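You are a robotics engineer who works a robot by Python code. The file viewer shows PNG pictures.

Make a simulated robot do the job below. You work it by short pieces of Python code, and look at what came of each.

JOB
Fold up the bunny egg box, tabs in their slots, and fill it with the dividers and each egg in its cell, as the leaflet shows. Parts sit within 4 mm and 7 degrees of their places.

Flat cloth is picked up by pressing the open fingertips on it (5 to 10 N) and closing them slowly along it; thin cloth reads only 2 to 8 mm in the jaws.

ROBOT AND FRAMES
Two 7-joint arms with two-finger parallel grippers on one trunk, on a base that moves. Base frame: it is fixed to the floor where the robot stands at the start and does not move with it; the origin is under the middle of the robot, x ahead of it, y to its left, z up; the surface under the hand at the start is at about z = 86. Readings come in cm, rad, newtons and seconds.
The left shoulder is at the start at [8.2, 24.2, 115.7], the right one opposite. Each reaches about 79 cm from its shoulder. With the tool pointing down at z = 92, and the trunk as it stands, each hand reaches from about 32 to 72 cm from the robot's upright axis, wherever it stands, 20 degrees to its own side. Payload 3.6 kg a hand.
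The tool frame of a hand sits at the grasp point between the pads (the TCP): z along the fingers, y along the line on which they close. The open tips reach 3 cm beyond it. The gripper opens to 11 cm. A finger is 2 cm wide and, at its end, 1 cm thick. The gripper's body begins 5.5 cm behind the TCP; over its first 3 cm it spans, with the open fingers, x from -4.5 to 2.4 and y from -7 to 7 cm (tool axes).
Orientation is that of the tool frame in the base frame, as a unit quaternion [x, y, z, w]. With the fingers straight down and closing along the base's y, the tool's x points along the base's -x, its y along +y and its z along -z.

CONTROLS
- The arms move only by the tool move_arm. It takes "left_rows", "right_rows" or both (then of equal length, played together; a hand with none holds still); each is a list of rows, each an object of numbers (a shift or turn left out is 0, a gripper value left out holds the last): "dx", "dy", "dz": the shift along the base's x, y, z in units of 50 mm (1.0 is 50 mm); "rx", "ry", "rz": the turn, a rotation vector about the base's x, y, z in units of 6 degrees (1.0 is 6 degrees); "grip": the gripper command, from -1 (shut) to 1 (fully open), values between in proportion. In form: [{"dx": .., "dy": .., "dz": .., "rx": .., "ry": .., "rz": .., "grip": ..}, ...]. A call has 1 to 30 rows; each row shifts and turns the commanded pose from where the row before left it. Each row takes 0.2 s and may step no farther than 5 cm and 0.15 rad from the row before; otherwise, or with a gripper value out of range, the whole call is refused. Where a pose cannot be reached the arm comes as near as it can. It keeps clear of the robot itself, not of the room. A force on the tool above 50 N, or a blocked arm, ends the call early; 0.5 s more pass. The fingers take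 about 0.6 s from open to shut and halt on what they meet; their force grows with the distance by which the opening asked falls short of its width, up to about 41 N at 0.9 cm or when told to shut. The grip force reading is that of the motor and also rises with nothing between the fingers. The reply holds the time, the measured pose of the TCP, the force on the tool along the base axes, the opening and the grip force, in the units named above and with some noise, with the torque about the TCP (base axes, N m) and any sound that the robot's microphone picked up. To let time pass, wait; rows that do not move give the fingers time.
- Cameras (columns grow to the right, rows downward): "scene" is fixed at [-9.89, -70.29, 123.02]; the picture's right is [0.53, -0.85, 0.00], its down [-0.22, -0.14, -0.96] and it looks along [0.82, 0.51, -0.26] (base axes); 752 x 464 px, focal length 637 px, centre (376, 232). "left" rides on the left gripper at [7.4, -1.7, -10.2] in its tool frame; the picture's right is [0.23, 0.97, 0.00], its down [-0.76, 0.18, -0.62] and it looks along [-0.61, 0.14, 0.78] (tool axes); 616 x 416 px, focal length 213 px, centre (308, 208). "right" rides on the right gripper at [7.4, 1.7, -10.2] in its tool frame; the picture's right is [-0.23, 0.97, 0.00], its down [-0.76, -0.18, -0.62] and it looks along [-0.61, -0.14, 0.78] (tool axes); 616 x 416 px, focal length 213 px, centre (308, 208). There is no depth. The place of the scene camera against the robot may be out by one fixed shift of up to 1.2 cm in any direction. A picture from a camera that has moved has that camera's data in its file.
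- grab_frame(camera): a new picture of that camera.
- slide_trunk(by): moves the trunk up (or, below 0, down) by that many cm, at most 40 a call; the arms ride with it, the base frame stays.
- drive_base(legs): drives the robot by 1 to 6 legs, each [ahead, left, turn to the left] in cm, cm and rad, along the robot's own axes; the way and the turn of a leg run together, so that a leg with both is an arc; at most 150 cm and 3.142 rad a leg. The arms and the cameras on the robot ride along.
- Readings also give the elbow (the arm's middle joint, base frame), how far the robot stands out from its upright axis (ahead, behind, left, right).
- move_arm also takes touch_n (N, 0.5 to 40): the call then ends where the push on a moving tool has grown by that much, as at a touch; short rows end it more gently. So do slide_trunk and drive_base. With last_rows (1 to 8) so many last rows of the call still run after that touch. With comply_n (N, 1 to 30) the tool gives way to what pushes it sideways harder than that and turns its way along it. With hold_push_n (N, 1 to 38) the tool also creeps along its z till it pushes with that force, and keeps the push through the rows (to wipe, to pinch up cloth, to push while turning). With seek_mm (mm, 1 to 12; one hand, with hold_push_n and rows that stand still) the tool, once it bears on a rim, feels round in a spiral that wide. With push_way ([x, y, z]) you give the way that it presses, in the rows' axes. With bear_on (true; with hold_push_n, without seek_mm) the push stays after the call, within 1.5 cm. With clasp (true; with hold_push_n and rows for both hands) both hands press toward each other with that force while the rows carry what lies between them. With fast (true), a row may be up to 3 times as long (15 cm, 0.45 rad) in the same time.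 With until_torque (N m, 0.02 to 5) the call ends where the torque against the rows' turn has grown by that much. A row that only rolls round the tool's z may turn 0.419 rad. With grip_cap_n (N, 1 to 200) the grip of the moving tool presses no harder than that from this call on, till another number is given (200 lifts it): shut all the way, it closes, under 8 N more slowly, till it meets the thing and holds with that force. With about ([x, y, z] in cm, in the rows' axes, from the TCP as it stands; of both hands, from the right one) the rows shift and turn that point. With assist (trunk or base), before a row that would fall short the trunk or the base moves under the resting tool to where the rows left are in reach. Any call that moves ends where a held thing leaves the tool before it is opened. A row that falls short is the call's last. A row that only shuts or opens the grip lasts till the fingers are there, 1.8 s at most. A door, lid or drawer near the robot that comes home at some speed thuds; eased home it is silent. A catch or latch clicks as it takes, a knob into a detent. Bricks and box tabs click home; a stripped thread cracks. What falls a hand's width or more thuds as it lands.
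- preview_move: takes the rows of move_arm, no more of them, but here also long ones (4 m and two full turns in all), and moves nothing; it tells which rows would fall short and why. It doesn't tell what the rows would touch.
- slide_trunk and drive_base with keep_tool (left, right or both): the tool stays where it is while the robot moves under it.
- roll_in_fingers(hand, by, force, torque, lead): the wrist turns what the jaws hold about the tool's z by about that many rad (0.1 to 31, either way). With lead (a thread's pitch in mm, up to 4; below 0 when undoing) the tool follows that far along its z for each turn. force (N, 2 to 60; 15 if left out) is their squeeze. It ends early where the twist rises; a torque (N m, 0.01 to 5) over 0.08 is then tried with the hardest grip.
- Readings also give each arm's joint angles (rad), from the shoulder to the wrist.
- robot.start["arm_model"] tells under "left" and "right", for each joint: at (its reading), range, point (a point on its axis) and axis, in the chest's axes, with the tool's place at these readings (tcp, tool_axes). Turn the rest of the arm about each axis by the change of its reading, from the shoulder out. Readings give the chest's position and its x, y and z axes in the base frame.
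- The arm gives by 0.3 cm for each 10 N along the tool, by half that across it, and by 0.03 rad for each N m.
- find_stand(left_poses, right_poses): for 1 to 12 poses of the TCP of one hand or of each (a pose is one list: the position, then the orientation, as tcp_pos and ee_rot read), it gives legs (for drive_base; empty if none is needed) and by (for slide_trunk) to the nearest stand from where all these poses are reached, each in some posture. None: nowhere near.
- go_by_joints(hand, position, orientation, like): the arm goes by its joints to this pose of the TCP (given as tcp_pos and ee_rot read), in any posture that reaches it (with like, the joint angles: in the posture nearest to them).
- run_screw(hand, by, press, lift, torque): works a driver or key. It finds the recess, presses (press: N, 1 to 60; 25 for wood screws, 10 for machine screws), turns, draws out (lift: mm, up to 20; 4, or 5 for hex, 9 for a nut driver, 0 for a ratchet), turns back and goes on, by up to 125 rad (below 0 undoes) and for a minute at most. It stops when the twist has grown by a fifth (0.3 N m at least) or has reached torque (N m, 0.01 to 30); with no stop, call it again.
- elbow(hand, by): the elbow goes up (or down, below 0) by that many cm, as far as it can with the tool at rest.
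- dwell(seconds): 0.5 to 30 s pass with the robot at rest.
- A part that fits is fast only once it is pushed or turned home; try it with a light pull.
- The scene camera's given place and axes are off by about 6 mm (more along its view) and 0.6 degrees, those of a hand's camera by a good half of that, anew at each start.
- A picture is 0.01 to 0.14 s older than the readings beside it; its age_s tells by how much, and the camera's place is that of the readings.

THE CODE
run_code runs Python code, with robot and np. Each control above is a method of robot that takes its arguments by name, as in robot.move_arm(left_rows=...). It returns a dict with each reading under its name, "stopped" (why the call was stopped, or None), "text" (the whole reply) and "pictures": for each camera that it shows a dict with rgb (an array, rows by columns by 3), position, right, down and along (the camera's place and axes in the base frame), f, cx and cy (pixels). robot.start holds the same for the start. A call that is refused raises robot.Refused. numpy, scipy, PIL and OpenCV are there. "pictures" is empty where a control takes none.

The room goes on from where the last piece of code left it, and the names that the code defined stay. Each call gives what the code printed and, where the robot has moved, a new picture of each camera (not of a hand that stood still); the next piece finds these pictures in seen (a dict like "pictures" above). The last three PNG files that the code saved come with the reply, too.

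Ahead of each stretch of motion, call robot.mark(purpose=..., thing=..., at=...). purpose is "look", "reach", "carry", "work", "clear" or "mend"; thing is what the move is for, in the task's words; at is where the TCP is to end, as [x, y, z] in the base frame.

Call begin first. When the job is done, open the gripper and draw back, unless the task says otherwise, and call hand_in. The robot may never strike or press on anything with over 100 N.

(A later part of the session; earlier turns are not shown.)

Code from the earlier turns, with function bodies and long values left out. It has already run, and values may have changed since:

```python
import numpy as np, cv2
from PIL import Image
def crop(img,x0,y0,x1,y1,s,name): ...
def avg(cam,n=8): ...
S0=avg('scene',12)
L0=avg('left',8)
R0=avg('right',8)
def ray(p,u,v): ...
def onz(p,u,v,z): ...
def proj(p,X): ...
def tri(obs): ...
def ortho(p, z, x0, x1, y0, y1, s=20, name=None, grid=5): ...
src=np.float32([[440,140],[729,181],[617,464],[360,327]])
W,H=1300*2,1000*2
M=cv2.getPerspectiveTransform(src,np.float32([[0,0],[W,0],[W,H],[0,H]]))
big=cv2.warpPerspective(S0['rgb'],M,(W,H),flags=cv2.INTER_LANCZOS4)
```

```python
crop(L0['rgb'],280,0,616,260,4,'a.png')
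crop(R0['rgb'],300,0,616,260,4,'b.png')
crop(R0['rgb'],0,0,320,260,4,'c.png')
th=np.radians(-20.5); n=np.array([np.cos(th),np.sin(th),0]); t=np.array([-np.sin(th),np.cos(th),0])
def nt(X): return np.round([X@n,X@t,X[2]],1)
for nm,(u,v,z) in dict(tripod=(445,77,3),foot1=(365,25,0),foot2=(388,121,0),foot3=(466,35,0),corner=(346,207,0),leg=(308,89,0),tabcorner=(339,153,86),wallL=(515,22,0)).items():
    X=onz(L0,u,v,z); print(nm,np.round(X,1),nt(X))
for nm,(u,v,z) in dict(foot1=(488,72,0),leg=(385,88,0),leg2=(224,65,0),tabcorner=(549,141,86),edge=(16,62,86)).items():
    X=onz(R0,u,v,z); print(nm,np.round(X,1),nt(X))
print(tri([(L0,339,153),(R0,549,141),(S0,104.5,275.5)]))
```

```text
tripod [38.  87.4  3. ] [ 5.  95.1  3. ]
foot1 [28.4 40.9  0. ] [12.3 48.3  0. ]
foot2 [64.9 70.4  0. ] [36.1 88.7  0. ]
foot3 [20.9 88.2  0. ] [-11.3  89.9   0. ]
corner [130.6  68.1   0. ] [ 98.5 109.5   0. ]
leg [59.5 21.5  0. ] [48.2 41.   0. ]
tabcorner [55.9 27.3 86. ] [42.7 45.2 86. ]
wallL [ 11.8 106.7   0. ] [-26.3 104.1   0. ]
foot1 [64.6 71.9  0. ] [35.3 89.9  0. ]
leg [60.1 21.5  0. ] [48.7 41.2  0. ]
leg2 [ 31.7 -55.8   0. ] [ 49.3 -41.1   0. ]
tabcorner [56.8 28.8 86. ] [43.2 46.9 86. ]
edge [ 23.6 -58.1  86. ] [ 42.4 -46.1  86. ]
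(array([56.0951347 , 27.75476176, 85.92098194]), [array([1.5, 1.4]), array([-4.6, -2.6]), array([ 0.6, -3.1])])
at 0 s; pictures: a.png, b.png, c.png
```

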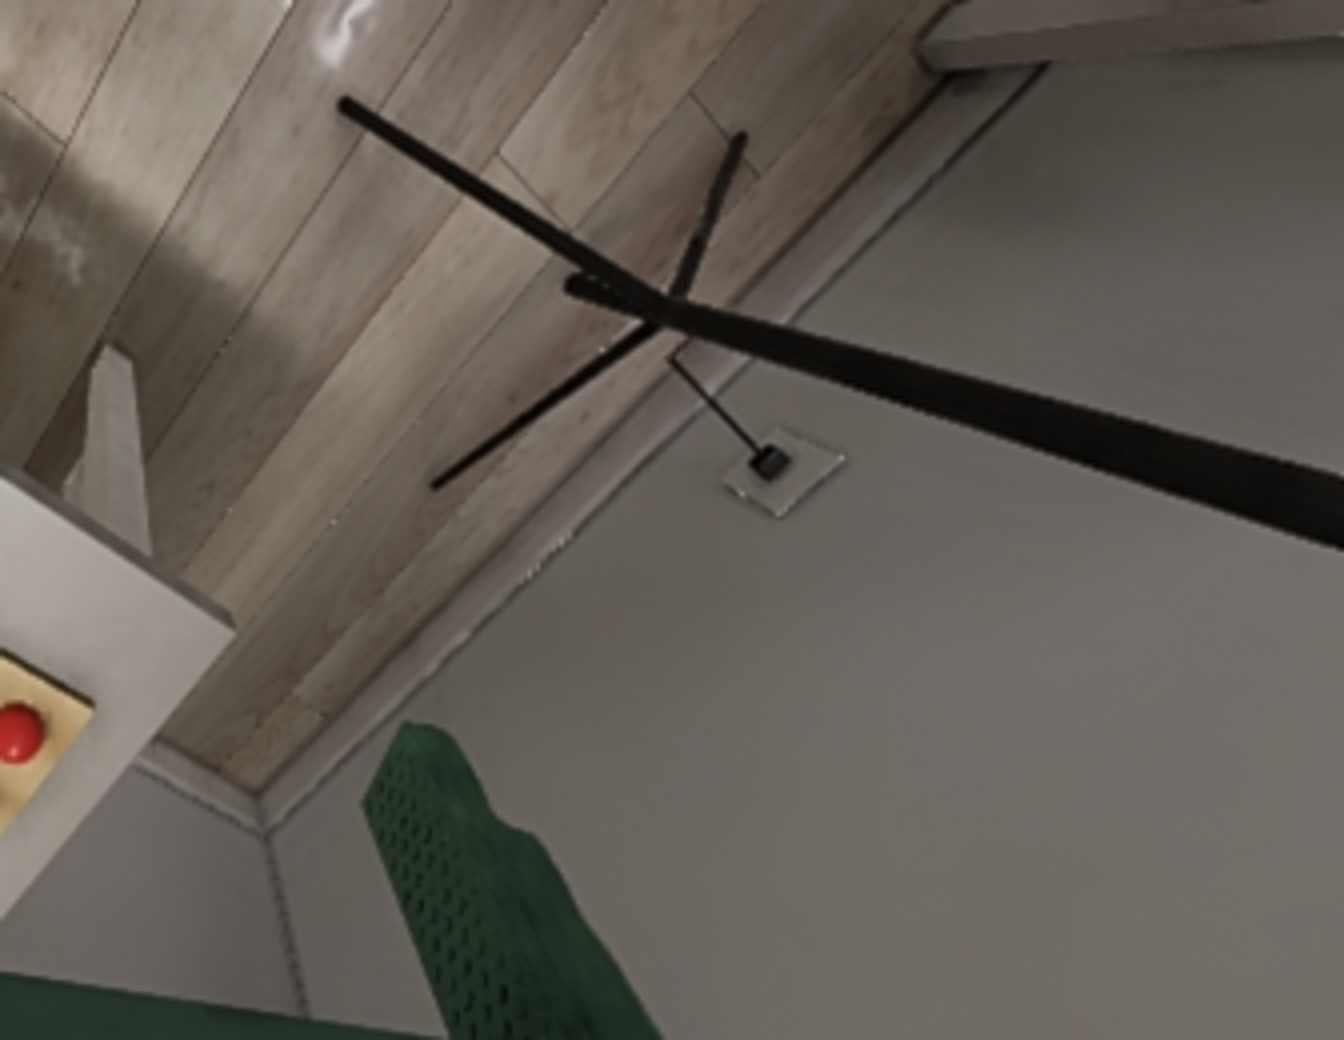

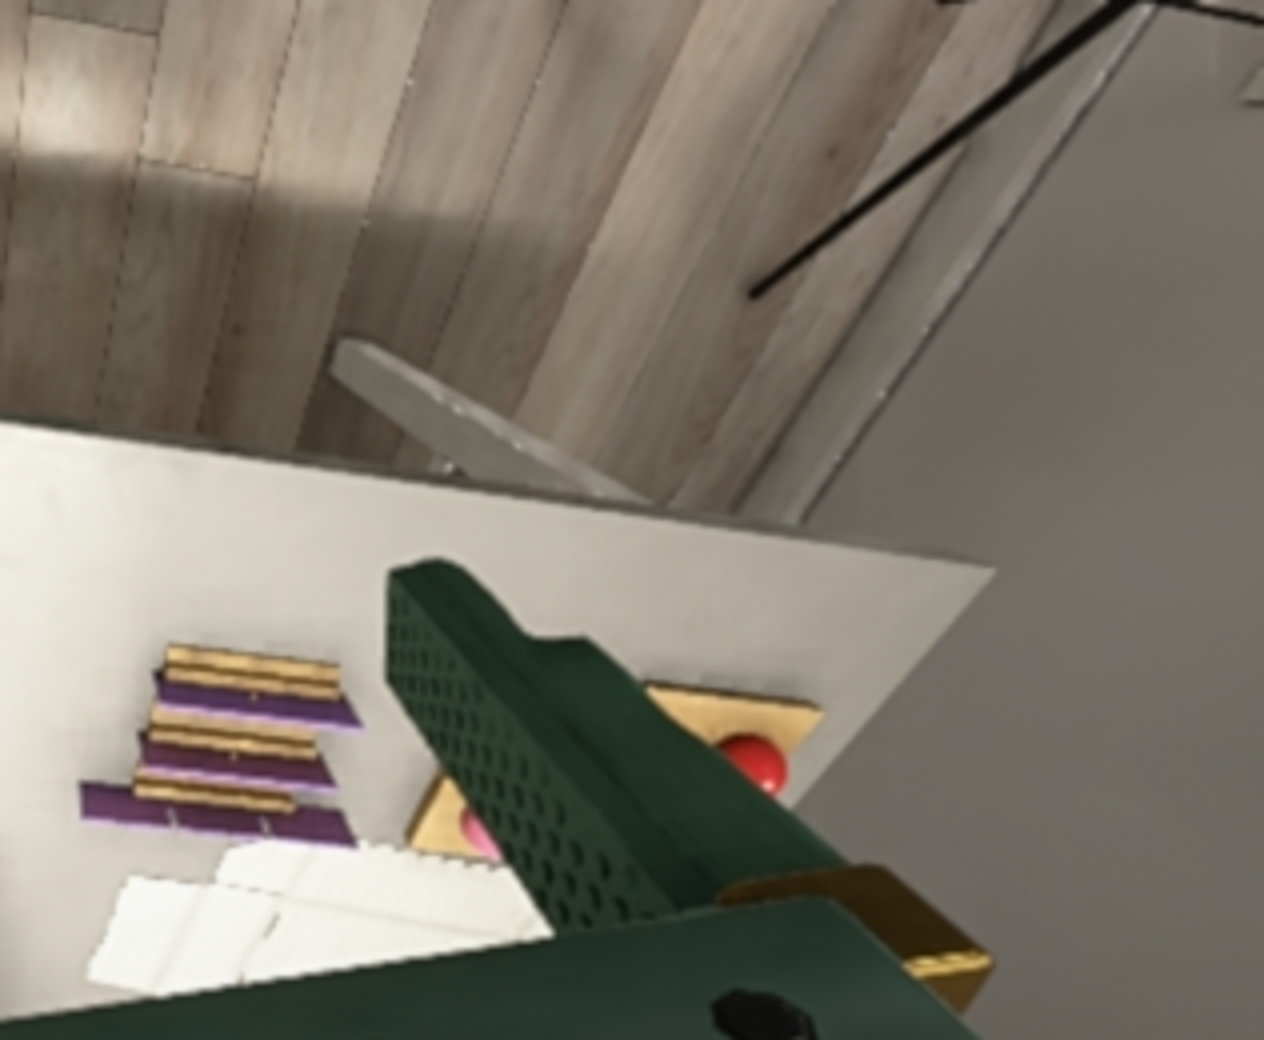

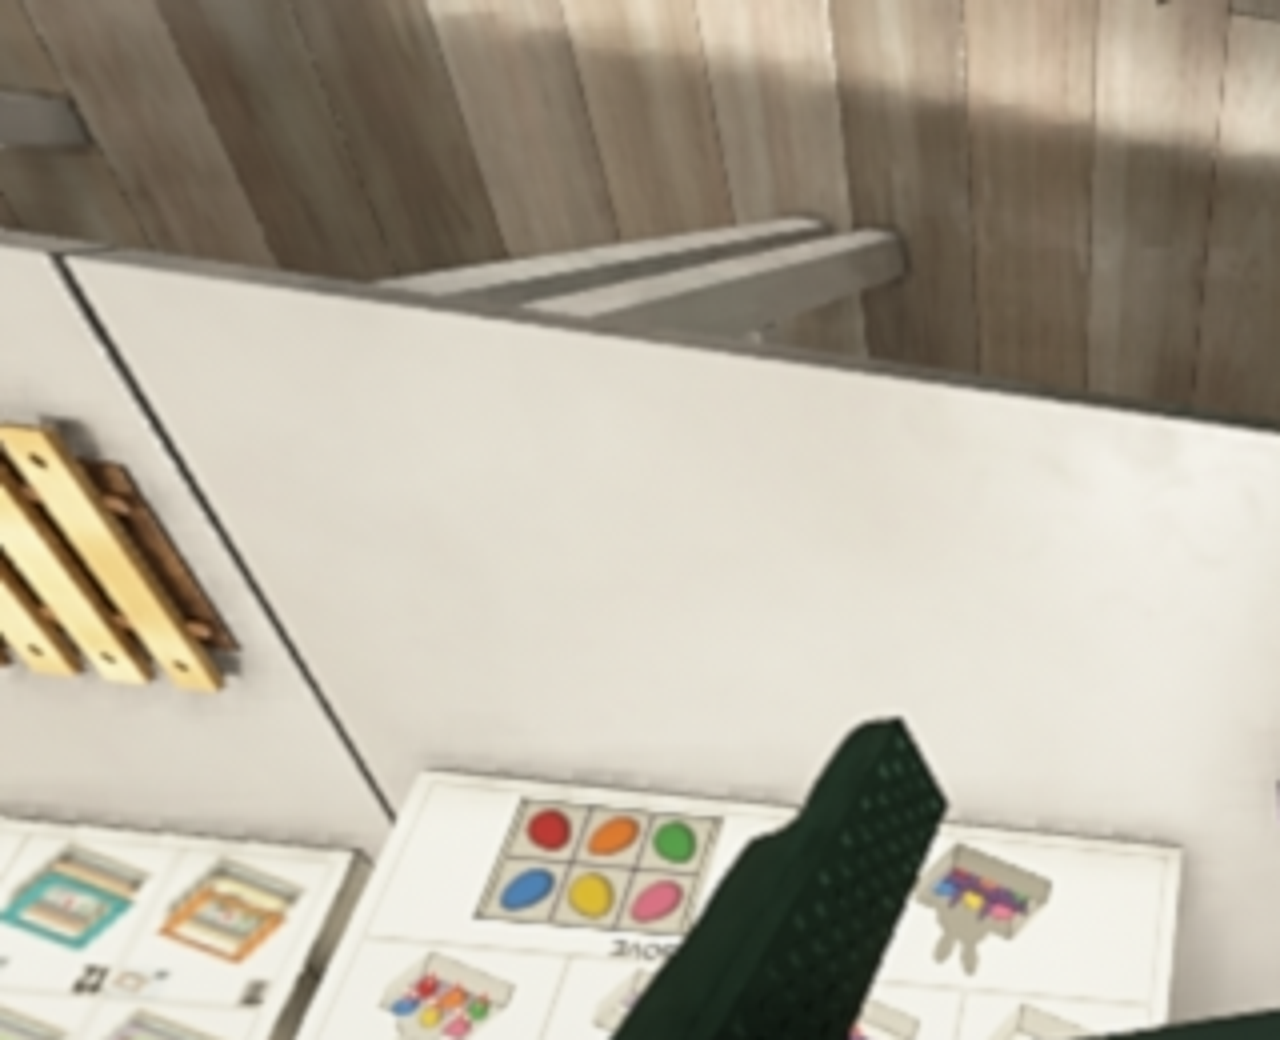

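```python
from scipy.spatial.transform import Rotation as Rot
def W(nn,tt,z): return nn*n+tt*t+np.array([0,0,z])
Rdown=Rot.from_quat([0,1,0,0])
Rt=Rot.from_rotvec([0,0,th])
def pose(nn,tt,z,R=None):
    R=Rt*Rdown if R is None else R
    return list(W(nn,tt,z))+list(R.as_quat())
print(tri([(R0,32,352),(S0,729,181)]), nt(tri([(R0,32,352),(S0,729,181)])[0]))
print(nt(tri([(R0,296,211),(S0,360,327),(L0,78,128)])[0]))
for lp,rp in [([pose(75,26,90)],[pose(75,26,90)]),([pose(85,32,90),pose(64,26,90),pose(75,45,90)],[pose(85,20,90),pose(64,26,90),pose(75,8,90)]),([pose(85,32,90),pose(64,26,90),pose(75,45,90)],None)]:
    r=robot.find_stand(left_poses=lp,right_poses=rp) if rp else robot.find_stand(left_poses=lp)
    print({k:v for k,v in r.items() if k!='pictures'})
```

```text
(array([ 60.58058531, -67.29051173, 112.34414961]), [array([ 5.6, -7.2]), array([  3.3, -10.4])]) [ 80.3 -41.8 112.3]
[66.5 -0.  85.8]
{'stopped': None, 'text': 'legs: [[30.0, 0.0, 0.0]]\nby: 0.0', 'legs': [[30.0, 0.0, 0.0]], 'by': 0.0}
{'stopped': None, 'text': 'legs: [[37.5, 0.0, 0.0]]\nby: 10.0', 'legs': [[37.5, 0.0, 0.0]], 'by': 10.0}
{'stopped': None, 'text': 'legs: [[30.0, 0.0, 0.0], [0.0, 0.0, -0.524]]\nby: 0.0', 'legs': [[30.0, 0.0, 0.0], [0.0, 0.0, -0.524]], 'by': 0.0}
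at 0 s; pictures: scene
```

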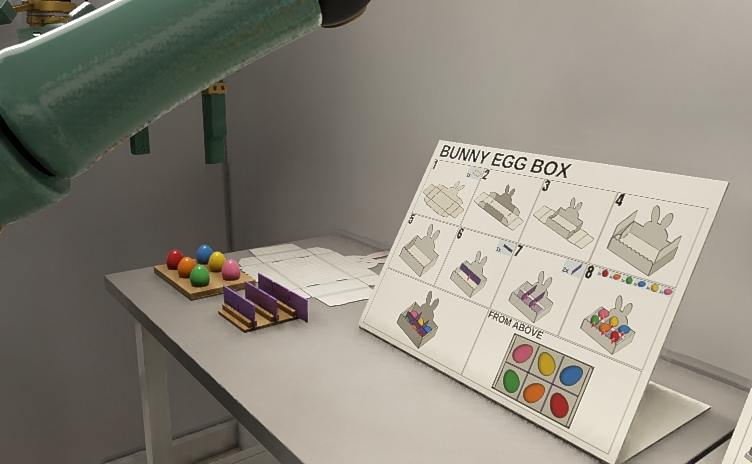

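```python
p0=np.array(robot.start['left_tcp_pos'])
for x in [64,68,72,76,80,85,90]:
    d=(np.array([x,24,90])-p0)/5
    r=robot.preview_move(left_rows=[dict(dx=d[0],dy=d[1],dz=d[2])])
    print(x,r['text'].replace('\n',' | '))
for x in [66,70,74,78,82]:
    r=robot.find_stand(left_poses=[[x,24,90,0,1,0,0]]); print(x,r['text'].replace('\n',' | '))
```

```text
64 every row is in reach
68 every row is in reach
72 left hand would fall short: row 1 (row 1: the arm is stretched; short by 5.3 cm and 0.0 rad; the last pose is in reach with the trunk moved by -10.0 cm; with assist the robot looks for a place from which the rows are in reach)
76 left hand would fall short: row 1 (row 1: the arm is stretched; short by 10.3 cm and 0.0 rad; the last pose is in reach with the trunk moved by -25.0 cm; with assist the robot looks for a place from which the rows are in reach)
80 left hand would fall short: row 1 (row 1: the arm is stretched; short by 15.2 cm and 0.0 rad; no clear posture reaches the last pose from here; it does with the base 20.0 cm ahead and 0.0 to the left; with assist the robot looks for a place from which the rows are in reach)
85 left hand would fall short: row 1 (row 1: the arm is stretched; short by 20.9 cm and 0.0 rad; no clear posture reaches the last pose from here; it does with the base 20.0 cm ahead and 0.0 to the left and the trunk moved by -15.0; with assist the robot looks for a place from which the rows are in reach)
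90 left hand would fall short: row 1 (row 1: the arm is stretched; short by 26.4 cm and 0.0 rad; no clear posture reaches the last pose from here; it does with the base 30.0 cm ahead and 0.0 to the left; with assist the robot looks for a place from which the rows are in reach)
66 legs: [[7.5, 0.0, 0.0]] | by: -10.0
70 legs: [[15.0, 0.0, 0.0]] | by: 0.0
74 legs: [[15.0, 0.0, 0.0]] | by: -10.0
78 legs: [[22.5, 0.0, 0.0]] | by: 0.0
82 legs: [[22.5, 7.5, 0.0]] | by: -10.0
at 0 s; pictures: scene
```

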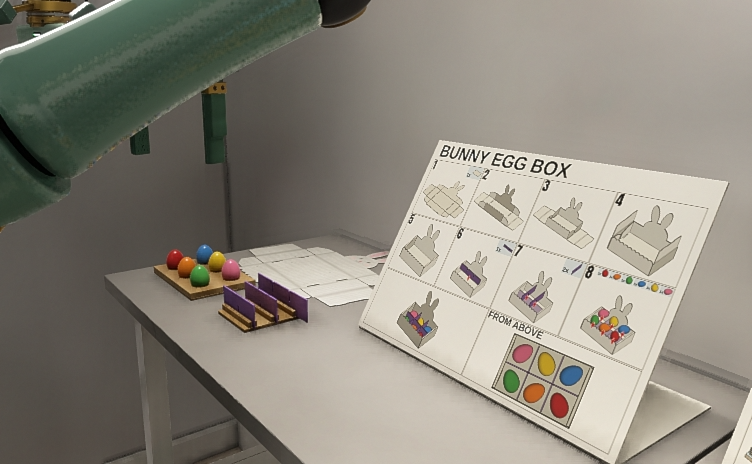

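```python
def show(r):
    print(r['text'])
d=W(13,16,0)[:2]-np.array([-0.24,-0.29]); turn=np.radians(-11)
a=-turn/2; v=np.array([[np.cos(a),-np.sin(a)],[np.sin(a),np.cos(a)]])@d
robot.mark(purpose='reach',thing='bunny egg box blank',at=[67,20,118])
r=robot.drive_base(legs=[[float(v[0]),float(v[1]),float(turn)]]); show(r); last=r
```

```text
clock: 3.1
left_tcp_pos: [66.93, 19.95, 117.92]
left_ee_rot: [0.096, 0.995, 0.0, 0.001]
left_contact_force: [0.6, 0.3, 0.9]
left_moment: [-0.03, 0.03, -0.03]
left_width: 10.98
left_finger_force: 0.0
left_joint angles: [2.356, 0.672, -1.71, 1.696, 2.845, -2.183, 1.806]
left_elbow: [54.9, 45.67, 130.35]
right_tcp_pos: [52.62, -11.15, 115.97]
right_ee_rot: [0.096, 0.995, 0.0, -0.001]
right_contact_force: [-0.1, -0.5, 0.0]
right_moment: [-0.01, 0.02, 0.03]
right_width: 11.01
right_finger_force: 0.1
right_joint angles: [2.375, 0.691, -1.644, 2.011, -1.676, 2.046, -2.499]
right_elbow: [38.42, -35.97, 131.04]
trunk travel left (down, up): [-27.3, 49.0]
robot x, y, heading: [18.04, 10.54, -0.19]
stands out: [51.9, 28.4, 48.2, 48.1]
chest position: [23.88, 9.52, 116.01]
chest axes: [[0.9668, -0.1881, -0.1732], [0.191, 0.9816, -0.0001], [0.1701, -0.033, 0.9849]]
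at 3 s; pictures: scene, right, left
```

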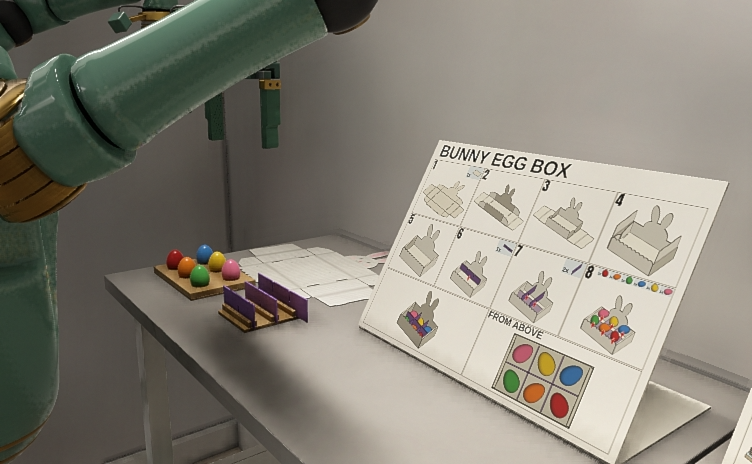

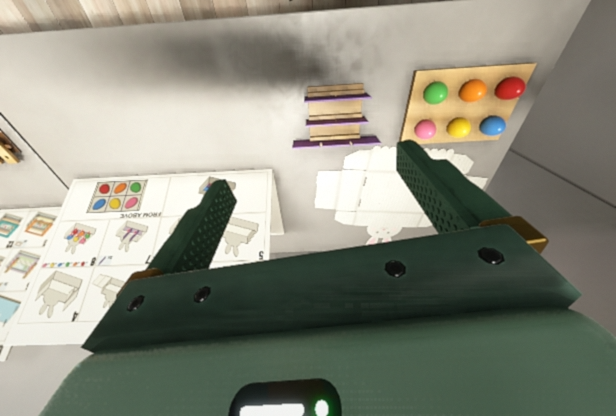

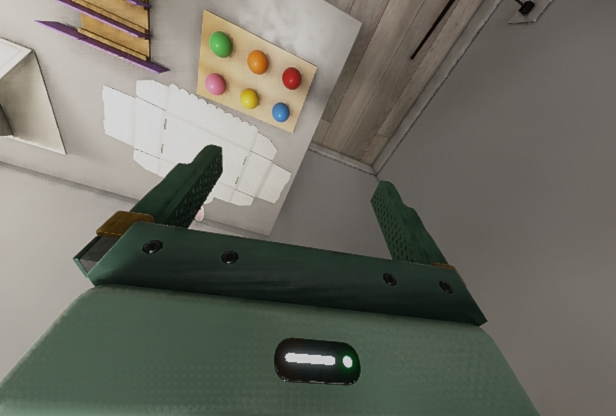

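```python
S1=avg('scene',4); L1=avg('left',8); R1=avg('right',8)
def ont(p,u,v,tt):
    d=ray(p,u,v); o=np.array(p['position']); return o+d*(tt-o@t)/(d@t)
for u,v in [(58,230),(58,300),(58,360),(57,410),(48,430),(25,452),(2,462)]:
    print((u,v),[nt(ont(S1,u,v,tt)) for tt in (8,18,28)])
def orthoT(p,z,n0,n1,t0,t1,s=20,name=None,grid=5,gain=None):
    ns=n1-(np.arange(int((n1-n0)*s))+.5)/s; ts=t1-(np.arange(int((t1-t0)*s))+.5)/s
    N,T=np.meshgrid(ns,ts,indexing='ij')
    X=N[...,None]*n+T[...,None]*t+np.array([0,0,z])
    uv=proj(p,X).astype(np.float32)
    src_=p.get('rgbf',p['rgb']).astype(np.float32)
    im=cv2.remap(src_,uv[...,0]-.5,uv[...,1]-.5,cv2.INTER_CUBIC)
    if gain: im=(im-gain[0])*255/(gain[1]-gain[0])
    im=np.ascontiguousarray(np.clip(im,0,255).astype(np.uint8))
    if grid:
        for x in np.arange(np.ceil(n0/grid)*grid,n1,grid):
            r=int((n1-x)*s); cv2.putText(im,'%g'%x,(2,r+4),0,0.45,(255,0,0),1)
            for y in np.arange(np.ceil(t0/grid)*grid,t1,grid):
                c=int((t1-y)*s); cv2.drawMarker(im,(c,r),(0,0,255),cv2.MARKER_CROSS,7,1)
        for y in np.arange(np.ceil(t0/grid)*grid,t1,grid):
            c=int((t1-y)*s); cv2.putText(im,'%g'%y,(c-8,14),0,0.45,(255,0,0),1)
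    if name: Image.fromarray(im).save(name)
    return im
orthoT(L1,86,48,100,-5,50,22,'a.png'); orthoT(R1,86,48,100,-5,50,22,'b.png');
```

```text
(58, 230) [array([ 29.4,   8. , 104.1]), array([ 31.2,  18. , 101.6]), array([33. , 28. , 99.2])]
(58, 300) [array([28.4,  8. , 95.8]), array([30. , 18. , 92.3]), array([31.7, 28. , 88.8])]
(58, 360) [array([27.5,  8. , 88.5]), array([29., 18., 84.]), array([30.6, 28. , 79.5])]
(57, 410) [array([26.6,  8. , 82.2]), array([28. , 18. , 76.9]), array([29.5, 28. , 71.6])]
(48, 430) [array([25.3,  8. , 79.9]), array([26.6, 18. , 74.4]), array([27.9, 28. , 68.8])]
(25, 452) [array([22.6,  8. , 78.1]), array([23.5, 18. , 72.2]), array([24.5, 28. , 66.4])]
(2, 462) [array([20.2,  8. , 77.7]), array([20.8, 18. , 71.9]), array([21.4, 28. , 66. ])]
at 3 s; pictures: a.png, b.png
```

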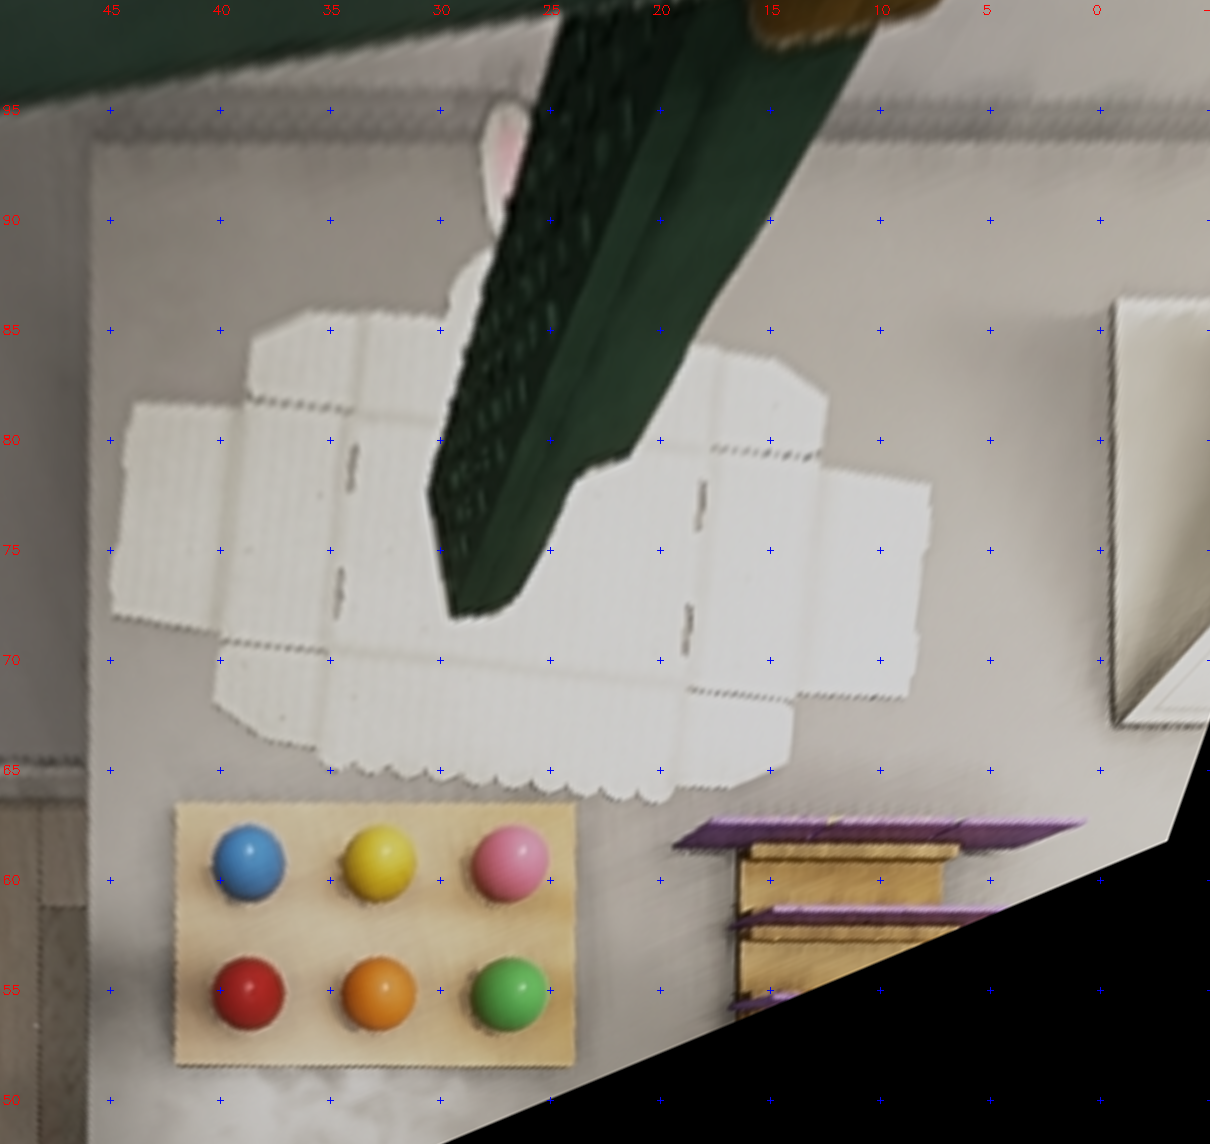

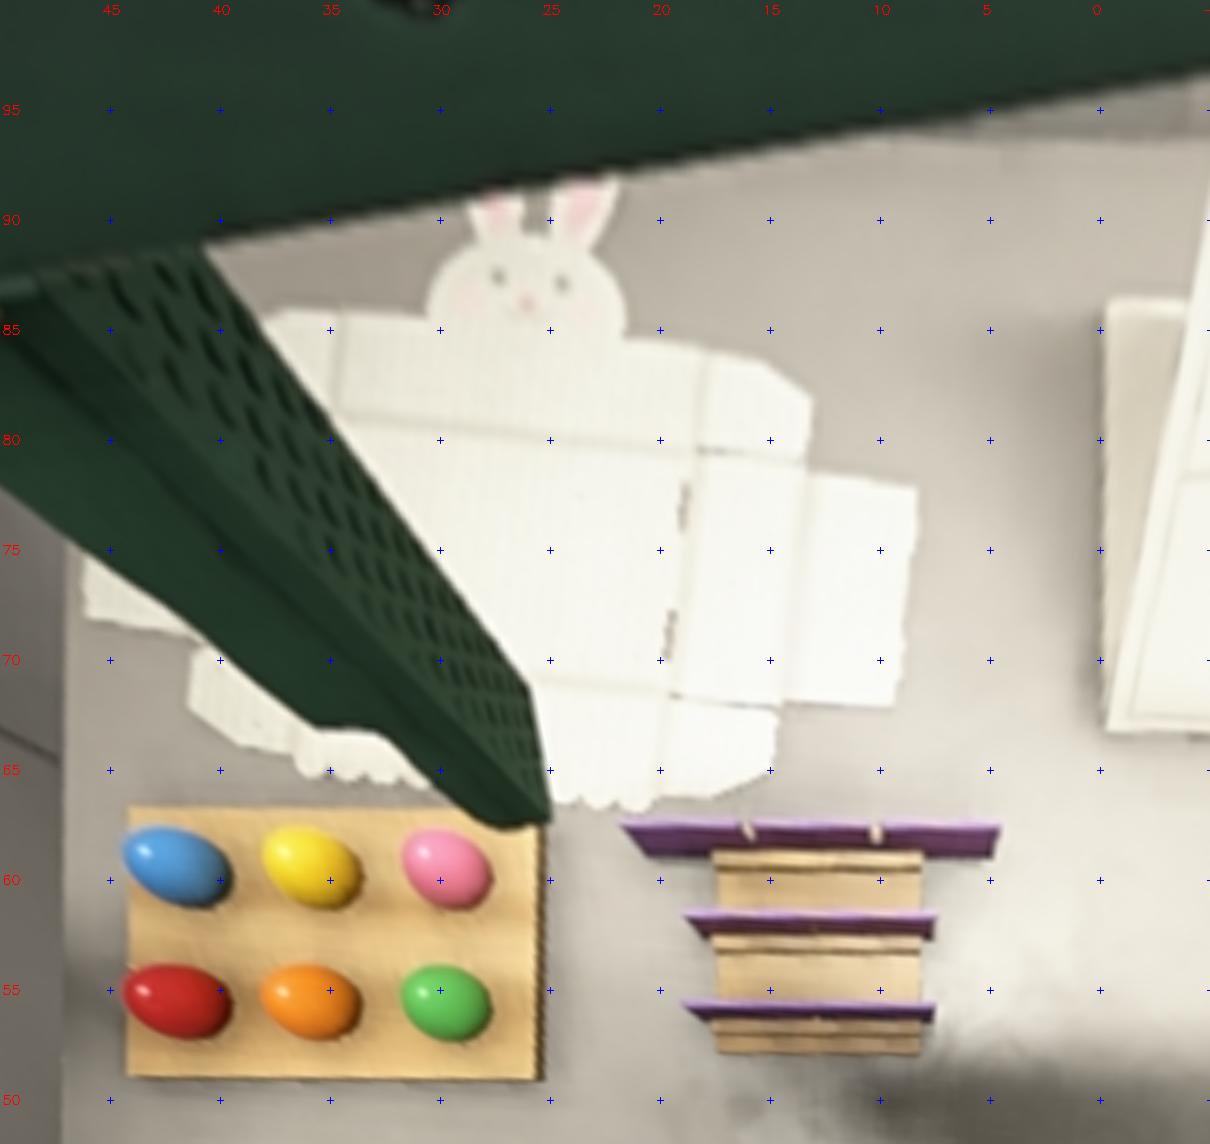

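```python
crop(S1['rgb'],90,0,310,160,6,'a.png')
g=lambda im,k:np.clip((im/255.)**0.6*255*k,0,255).astype(np.uint8)
a=crop(g(L1['rgb'],1.2),120,130,250,240,6,'b.png'); b=crop(g(L1['rgb'],1.2),355,165,485,275,6,'b.png')
c=crop(g(R1['rgb'],1.2),140,165,270,275,6,'b.png'); d=crop(g(R1['rgb'],1.2),380,130,510,240,6,'b.png')
Image.fromarray(np.vstack([np.hstack([a,b]),np.hstack([c,d])])).save('b.png')
```

```text
at 3 s; pictures: a.png, b.png
```

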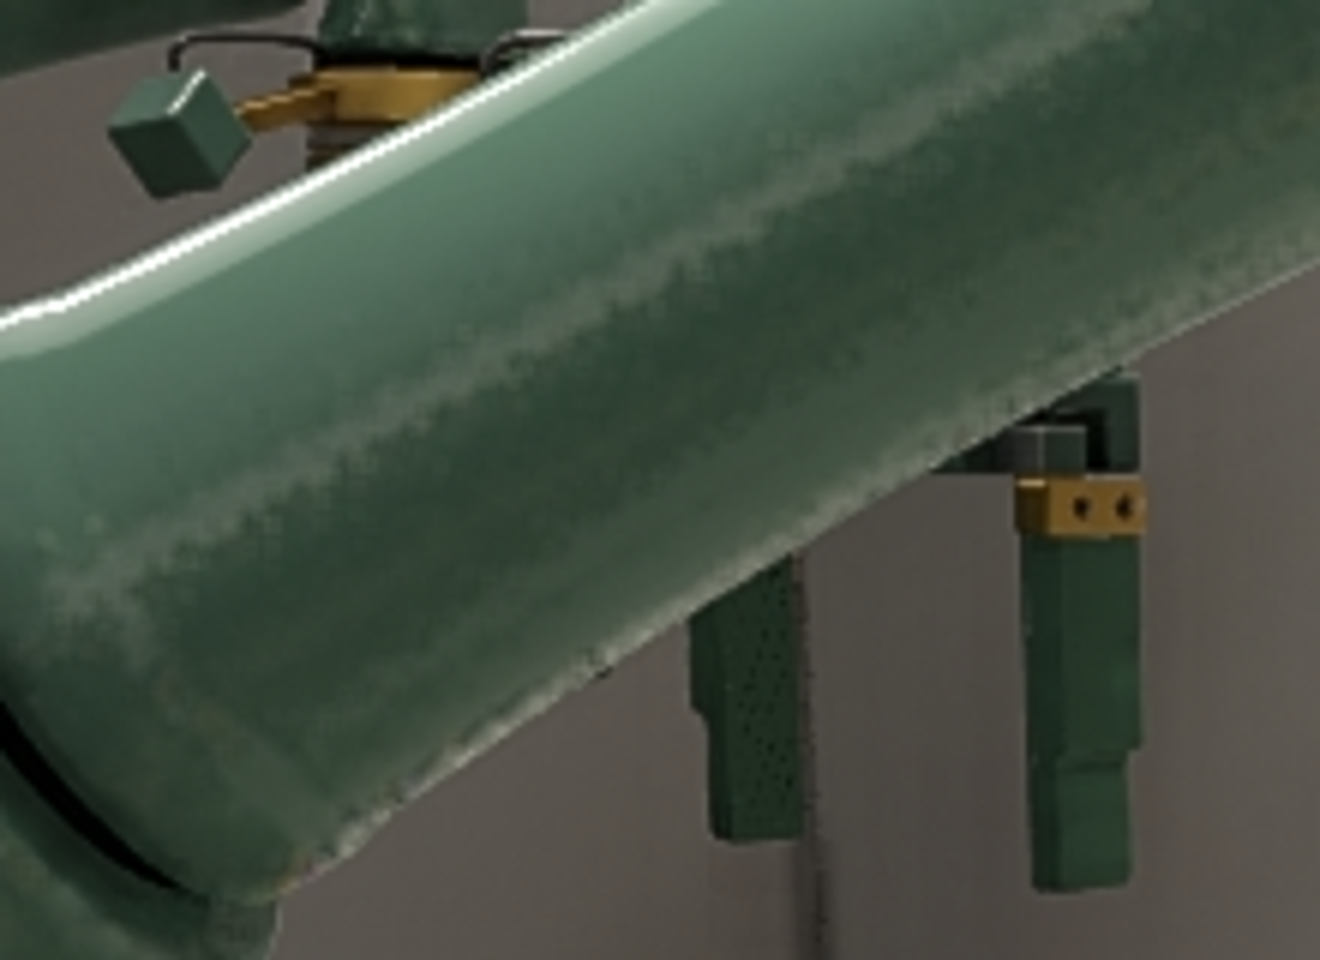

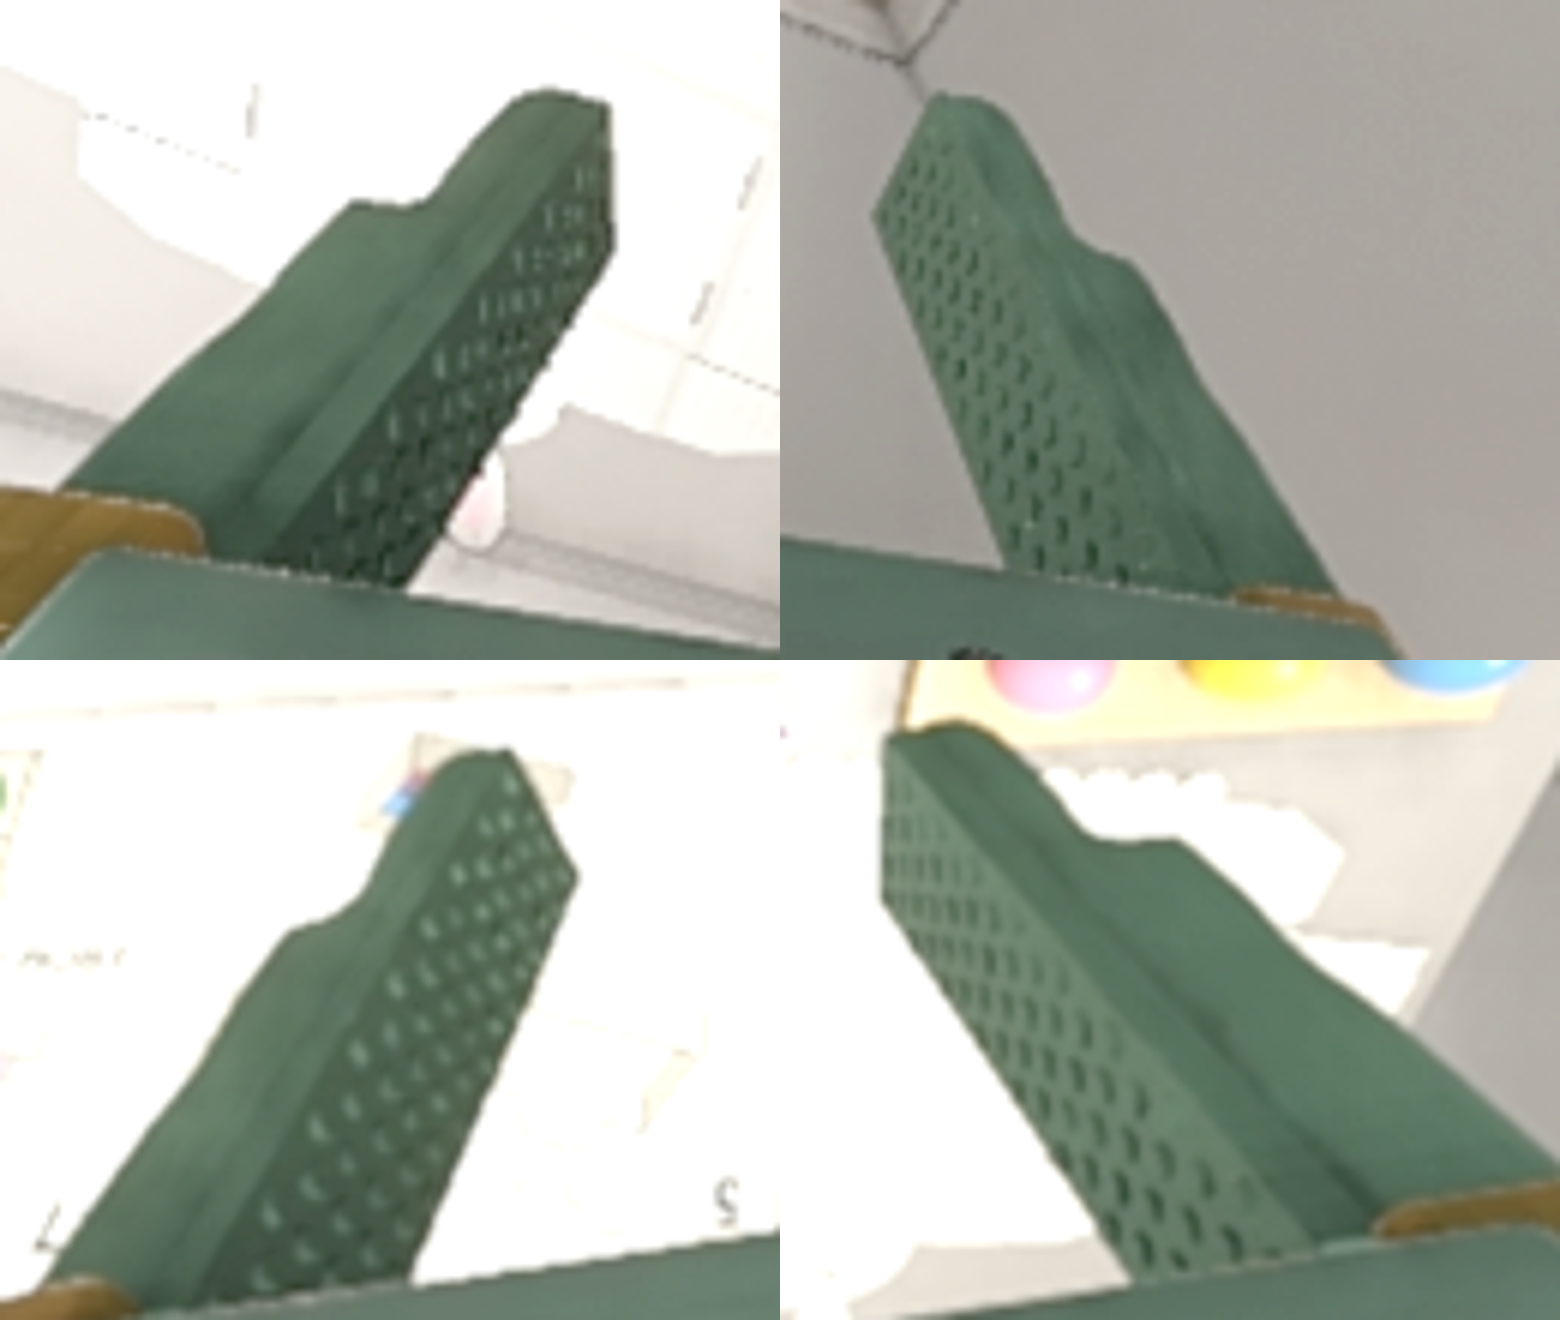

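```python
print(nt(np.array(R1['position'])),nt(np.array(L1['position'])))
for u,v in [(100,0),(200,0),(300,0),(400,0),(470,0),(100,26),(200,19),(300,12),(400,6)]:
    print((u,v),[nt(onz(R1,u,v,z)) for z in (0,30,86)])
for u,v in [(330,0),(400,0),(450,0)]:
    print('L',(u,v),[nt(onz(L1,u,v,z)) for z in (0,30,86)])
crop(R1['rgb'],0,0,616,60,2.5,'a.png');
```

```text
[ 45.8   8.7 126.3] [ 48.7  39.2 128.3]
(100, 0) [array([ 27.3, -79.1,  -0. ]), array([ 31.7, -58.2,  30. ]), array([ 39.9, -19.3,  86. ])]
(200, 0) [array([ 30. , -36.5,   0. ]), array([ 33.8, -25.8,  30. ]), array([40.8, -5.7, 86. ])]
(300, 0) [array([32.7,  6. ,  0. ]), array([35.8,  6.6, 30. ]), array([41.6,  7.8, 86. ])]
(400, 0) [array([35.5, 48.5,  0. ]), array([37.9, 39. , 30. ]), array([42.5, 21.4, 86. ])]
(470, 0) [array([37.4, 78.2,  0. ]), array([39.4, 61.7, 30. ]), array([43.1, 30.9, 86. ])]
(100, 26) [array([ 35.4, -84.7,   0. ]), array([ 37.9, -62.5,  30. ]), array([ 42.5, -21.1,  86. ])]
(200, 19) [array([ 36. , -38.8,   0. ]), array([ 38.3, -27.5,  30. ]), array([42.7, -6.5, 86. ])]
(300, 12) [array([36.5,  5.7,  0. ]), array([38.7,  6.4, 30. ]), array([42.8,  7.7, 86. ])]
(400, 6) [array([37.3, 48.9,  0. ]), array([39.3, 39.3, 30. ]), array([43.1, 21.5, 86. ])]
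L (330, 0) [array([33.3, 42.9,  0. ]), array([36.9, 42. , 30. ]), array([43.6, 40.4, 86. ])]
L (400, 0) [array([21.6, 70.8,  0. ]), array([27.9, 63.4, 30. ]), array([39.7, 49.6, 86. ])]
L (450, 0) [array([13.3, 90.8,  0. ]), array([21.6, 78.7, 30. ]), array([37. , 56.2, 86. ])]
at 3 s; pictures: a.png
```

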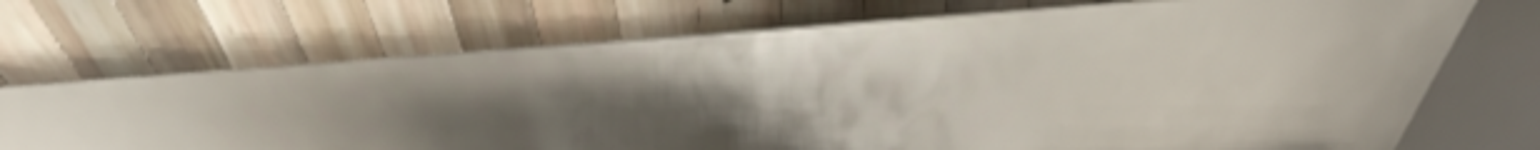

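```python
robot.mark(purpose='reach',thing='bunny egg box blank',at=[74.8,18.4,118])
r=robot.drive_base(legs=[[8.0,0,0]]); show(r); last=r
```

```text
clock: 5.1
left_tcp_pos: [74.89, 18.36, 117.98]
left_ee_rot: [0.096, 0.995, 0.0, 0.001]
left_contact_force: [0.3, 0.3, 0.5]
left_moment: [0.04, 0.04, -0.02]
left_width: 10.98
left_finger_force: 0.0
left_joint angles: [2.356, 0.67, -1.71, 1.696, 2.845, -2.183, 1.806]
left_elbow: [63.07, 43.81, 130.59]
right_tcp_pos: [60.75, -12.63, 115.98]
right_ee_rot: [0.096, 0.995, 0.0, -0.001]
right_contact_force: [0.8, -0.4, 0.0]
right_moment: [0.0, 0.04, 0.02]
right_width: 11.01
right_finger_force: 0.0
right_joint angles: [2.375, 0.691, -1.644, 2.011, -1.676, 2.046, -2.499]
right_elbow: [46.15, -37.62, 131.15]
trunk travel left (down, up): [-27.3, 49.0]
robot x, y, heading: [25.59, 9.15, -0.192]
stands out: [51.9, 31.9, 48.2, 48.1]
chest position: [32.0, 7.94, 116.0]
chest axes: [[0.9667, -0.188, -0.1734], [0.1909, 0.9816, 0.0], [0.1702, -0.0331, 0.9848]]
at 5 s; pictures: scene, right, left
```

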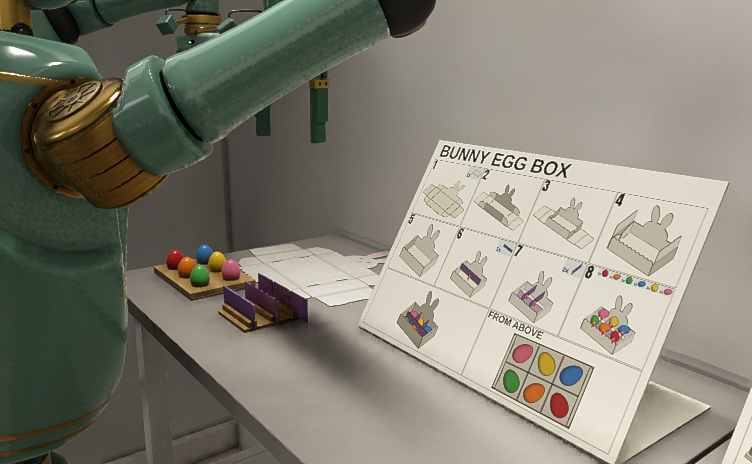

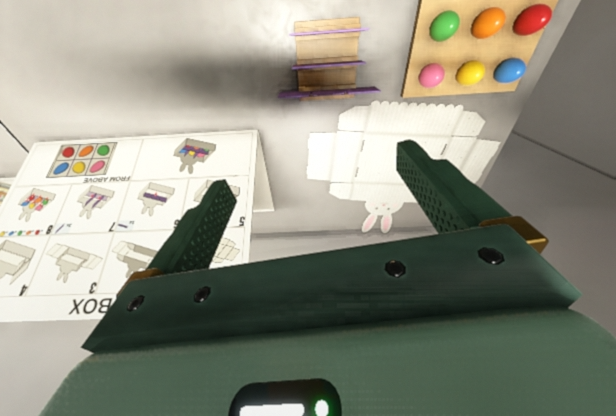

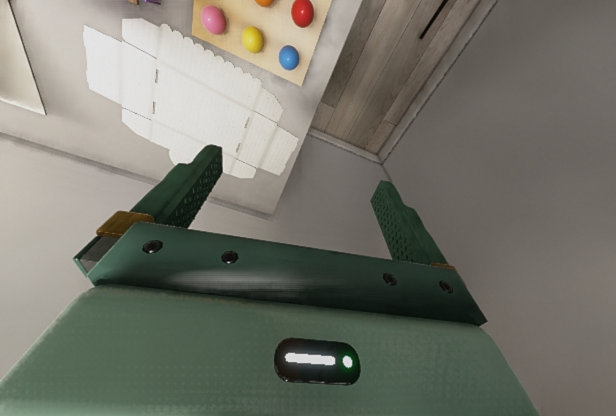

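```python
S2=avg('scene',4); L2=avg('left',8); R2=avg('right',8)
AM=robot.start['arm_model']
def chest(r): return np.array(r['chest position']), np.array(r['chest axes']).T
def fk(side,q,r=None):
    m=AM[side]; R=np.eye(3); p=np.zeros(3); pts=[]; axs=[]
    for i in range(7):
        a=np.array(m['axis'][i]); a=a/np.linalg.norm(a); c=np.array(m['point'][i])
        pts.append(R@c+p); axs.append(R@a)
        Ri=Rot.from_rotvec(a*(q[i]-m['at'][i])).as_matrix()
        p=p+R@(c-Ri@c); R=R@Ri
    tcp=R@np.array(m['tcp'])+p; Rt_=R@np.array(m['tool_axes']).T
    cp,cR=chest(r or last)
    return cR@tcp+cp, cR@Rt_, [cR@x+cp for x in pts],[cR@x for x in axs]
def ik(side,p,Rm,q0,iters=200,lim=True):
    q=np.array(q0,float); rg=np.array(AM[side]['range'])
    for _ in range(iters):
        tp,tR,pts,axs=fk(side,q)
        e=np.r_[(p-tp)/20,Rot.from_matrix(Rm@tR.T).as_rotvec()]
        if np.linalg.norm(e)<2e-4: break
        J=np.array([np.r_[np.cross(a,tp-c)/20,a] for a,c in zip(axs,pts)]).T
        free=np.ones(7,bool)
        for k in range(3):
            Jf=J*free; dq=Jf.T@np.linalg.solve(Jf@Jf.T+1e-3*np.eye(6),e)
            s=np.abs(dq).max(); dq*=min(1,0.15/s)
            if not lim: break
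            bad=((q+dq>rg[:,1]-.02)&(dq>0))|((q+dq<rg[:,0]+.02)&(dq<0))
            if not bad.any(): break
            free&=~bad
        q+=dq
    return q,np.linalg.norm(e)
for s in ('left','right'):
    print(np.round(fk(s,last[s+'_joint angles'])[0],2),last[s+'_tcp_pos'])
# box frame
BOX=dict(o=W(75.0,26.6,86.0),a=np.radians(-26.5))
def Rb(): return Rot.from_rotvec([0,0,BOX['a']])
def B(u,v,z): return BOX['o']+Rb().apply([u,v,z])
def toB(X): return Rb().inv().apply(np.asarray(X)-BOX['o'])
def ori(yaw=0,tu=0,tv=0):
    # yaw about z from the default; then the hand's top leans toward +u by tu and toward +v by tv (deg)
    return Rb()*Rot.from_rotvec([-np.radians(tv),0,0])*Rot.from_rotvec([0,np.radians(tu),0])*Rot.from_rotvec([0,0,np.radians(yaw)])*Rdown
def tcp_for(pt,R,loc): return np.asarray(pt)-R.apply(loc)
def cur(side,r=None):
    r=r or last; return np.array(r[side+'_tcp_pos'],float),Rot.from_quat(r[side+'_ee_rot'])
def test(side,p,R,steps=12):
    p0,R0_=cur(side); q=np.array(last[side+'_joint angles']); rv=(R*R0_.inv()).as_rotvec()
    for k in range(1,steps+1):
        f=k/steps; q,e=ik(side,p0+(p-p0)*f,(Rot.from_rotvec(rv*f)*R0_).as_matrix(),q)
    d=(p-p0)/5; w=np.degrees(rv)/6
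    pr=robot.preview_move(**{side+'_rows':[dict(dx=d[0],dy=d[1],dz=d[2],rx=w[0],ry=w[1],rz=w[2])]})
    print(side,np.round(q,2),'err %.3f'%e,'elbow',nt(fk(side,q)[2][3]),pr['text'])
    return q
R=ori(90,-2.5,0); test('right',tcp_for(B(-11,-5.5,0),R,[0,5.5,3]),R)
R=ori(90,2.5,-15); test('right',tcp_for(B(10.5,-7,0),R,[0,-3.5,3]),R)
R=ori(-90,0,35); test('left',tcp_for(B(0,4,0),R,[0,0,3]),R)
R=ori(90,0,-35); test('right',tcp_for(B(0,-4,0),R,[0,0,3]),R)
R=ori(0,0,0); test('left',tcp_for(B(0,18.5,0),R,[0,5.5,3]),R)
R=ori(0,0,0); test('right',tcp_for(B(0,-18.5,0),R,[0,-5.5,3]),R);
```

```text
[ 74.79  18.31 118.03] [74.89, 18.36, 117.98]
[ 60.71 -12.62 116.02] [60.75, -12.63, 115.98]
right [ 2.3   0.   -2.5   1.81 -1.54  0.7  -2.97] err 0.255 elbow [ 60.1   1.4 130.3] right hand would fall short: row 1 (row 1: joint 7 at its end (1 is at the shoulder); short by 10.7 cm and 0.454 rad; another posture of the arm reaches the last pose; with assist the robot looks for a place from which the rows are in reach)
right [ 2.09  0.3  -2.43  1.68 -1.81  0.53 -2.98] err 0.380 elbow [ 63.2  -7.4 124. ] right hand would fall short: row 1 (row 1: joint 7 at its end (1 is at the shoulder); short by 18.6 cm and 0.716 rad; another posture of the arm reaches the last pose; with assist the robot looks for a place from which the rows are in reach)
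left [ 1.23  0.34 -1.01  1.19  2.08 -1.74 -0.63] err 0.000 elbow [ 50.5  55.1 102.1] every row is in reach
right [ 2.07  0.38 -2.43  1.8  -1.71  0.2  -2.98] err 0.122 elbow [ 63.1  -9.9 123. ] right hand would fall short: row 1 (row 1: joint 7 at its end (1 is at the shoulder); short by 8.4 cm and 0.367 rad; another posture of the arm reaches the last pose; with assist the robot looks for a place from which the rows are in reach)
left [ 1.6   0.38 -1.58  1.26  2.01 -1.77  1.17] err 0.000 elbow [ 53.   56.3 111.2] every row is in reach
right [ 1.78  0.49 -1.86  1.64 -2.01  1.54 -2.19] err 0.000 elbow [ 63.5 -12.3 115.8] every row is in reach
at 5 s; pictures: scene
```

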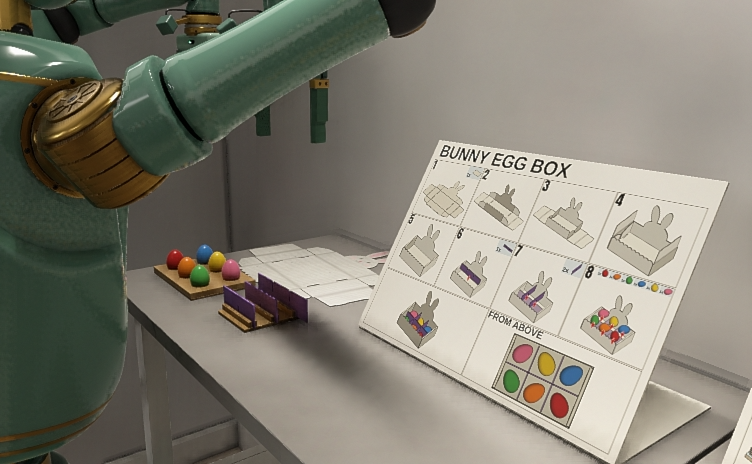

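```python
orthoT(L2,86,55,98,3,48,28,'a.png',gain=(90,230)); orthoT(R2,86,55,98,3,48,28,'b.png',gain=(140,255));
```

```text
at 5 s; pictures: a.png, b.png
```

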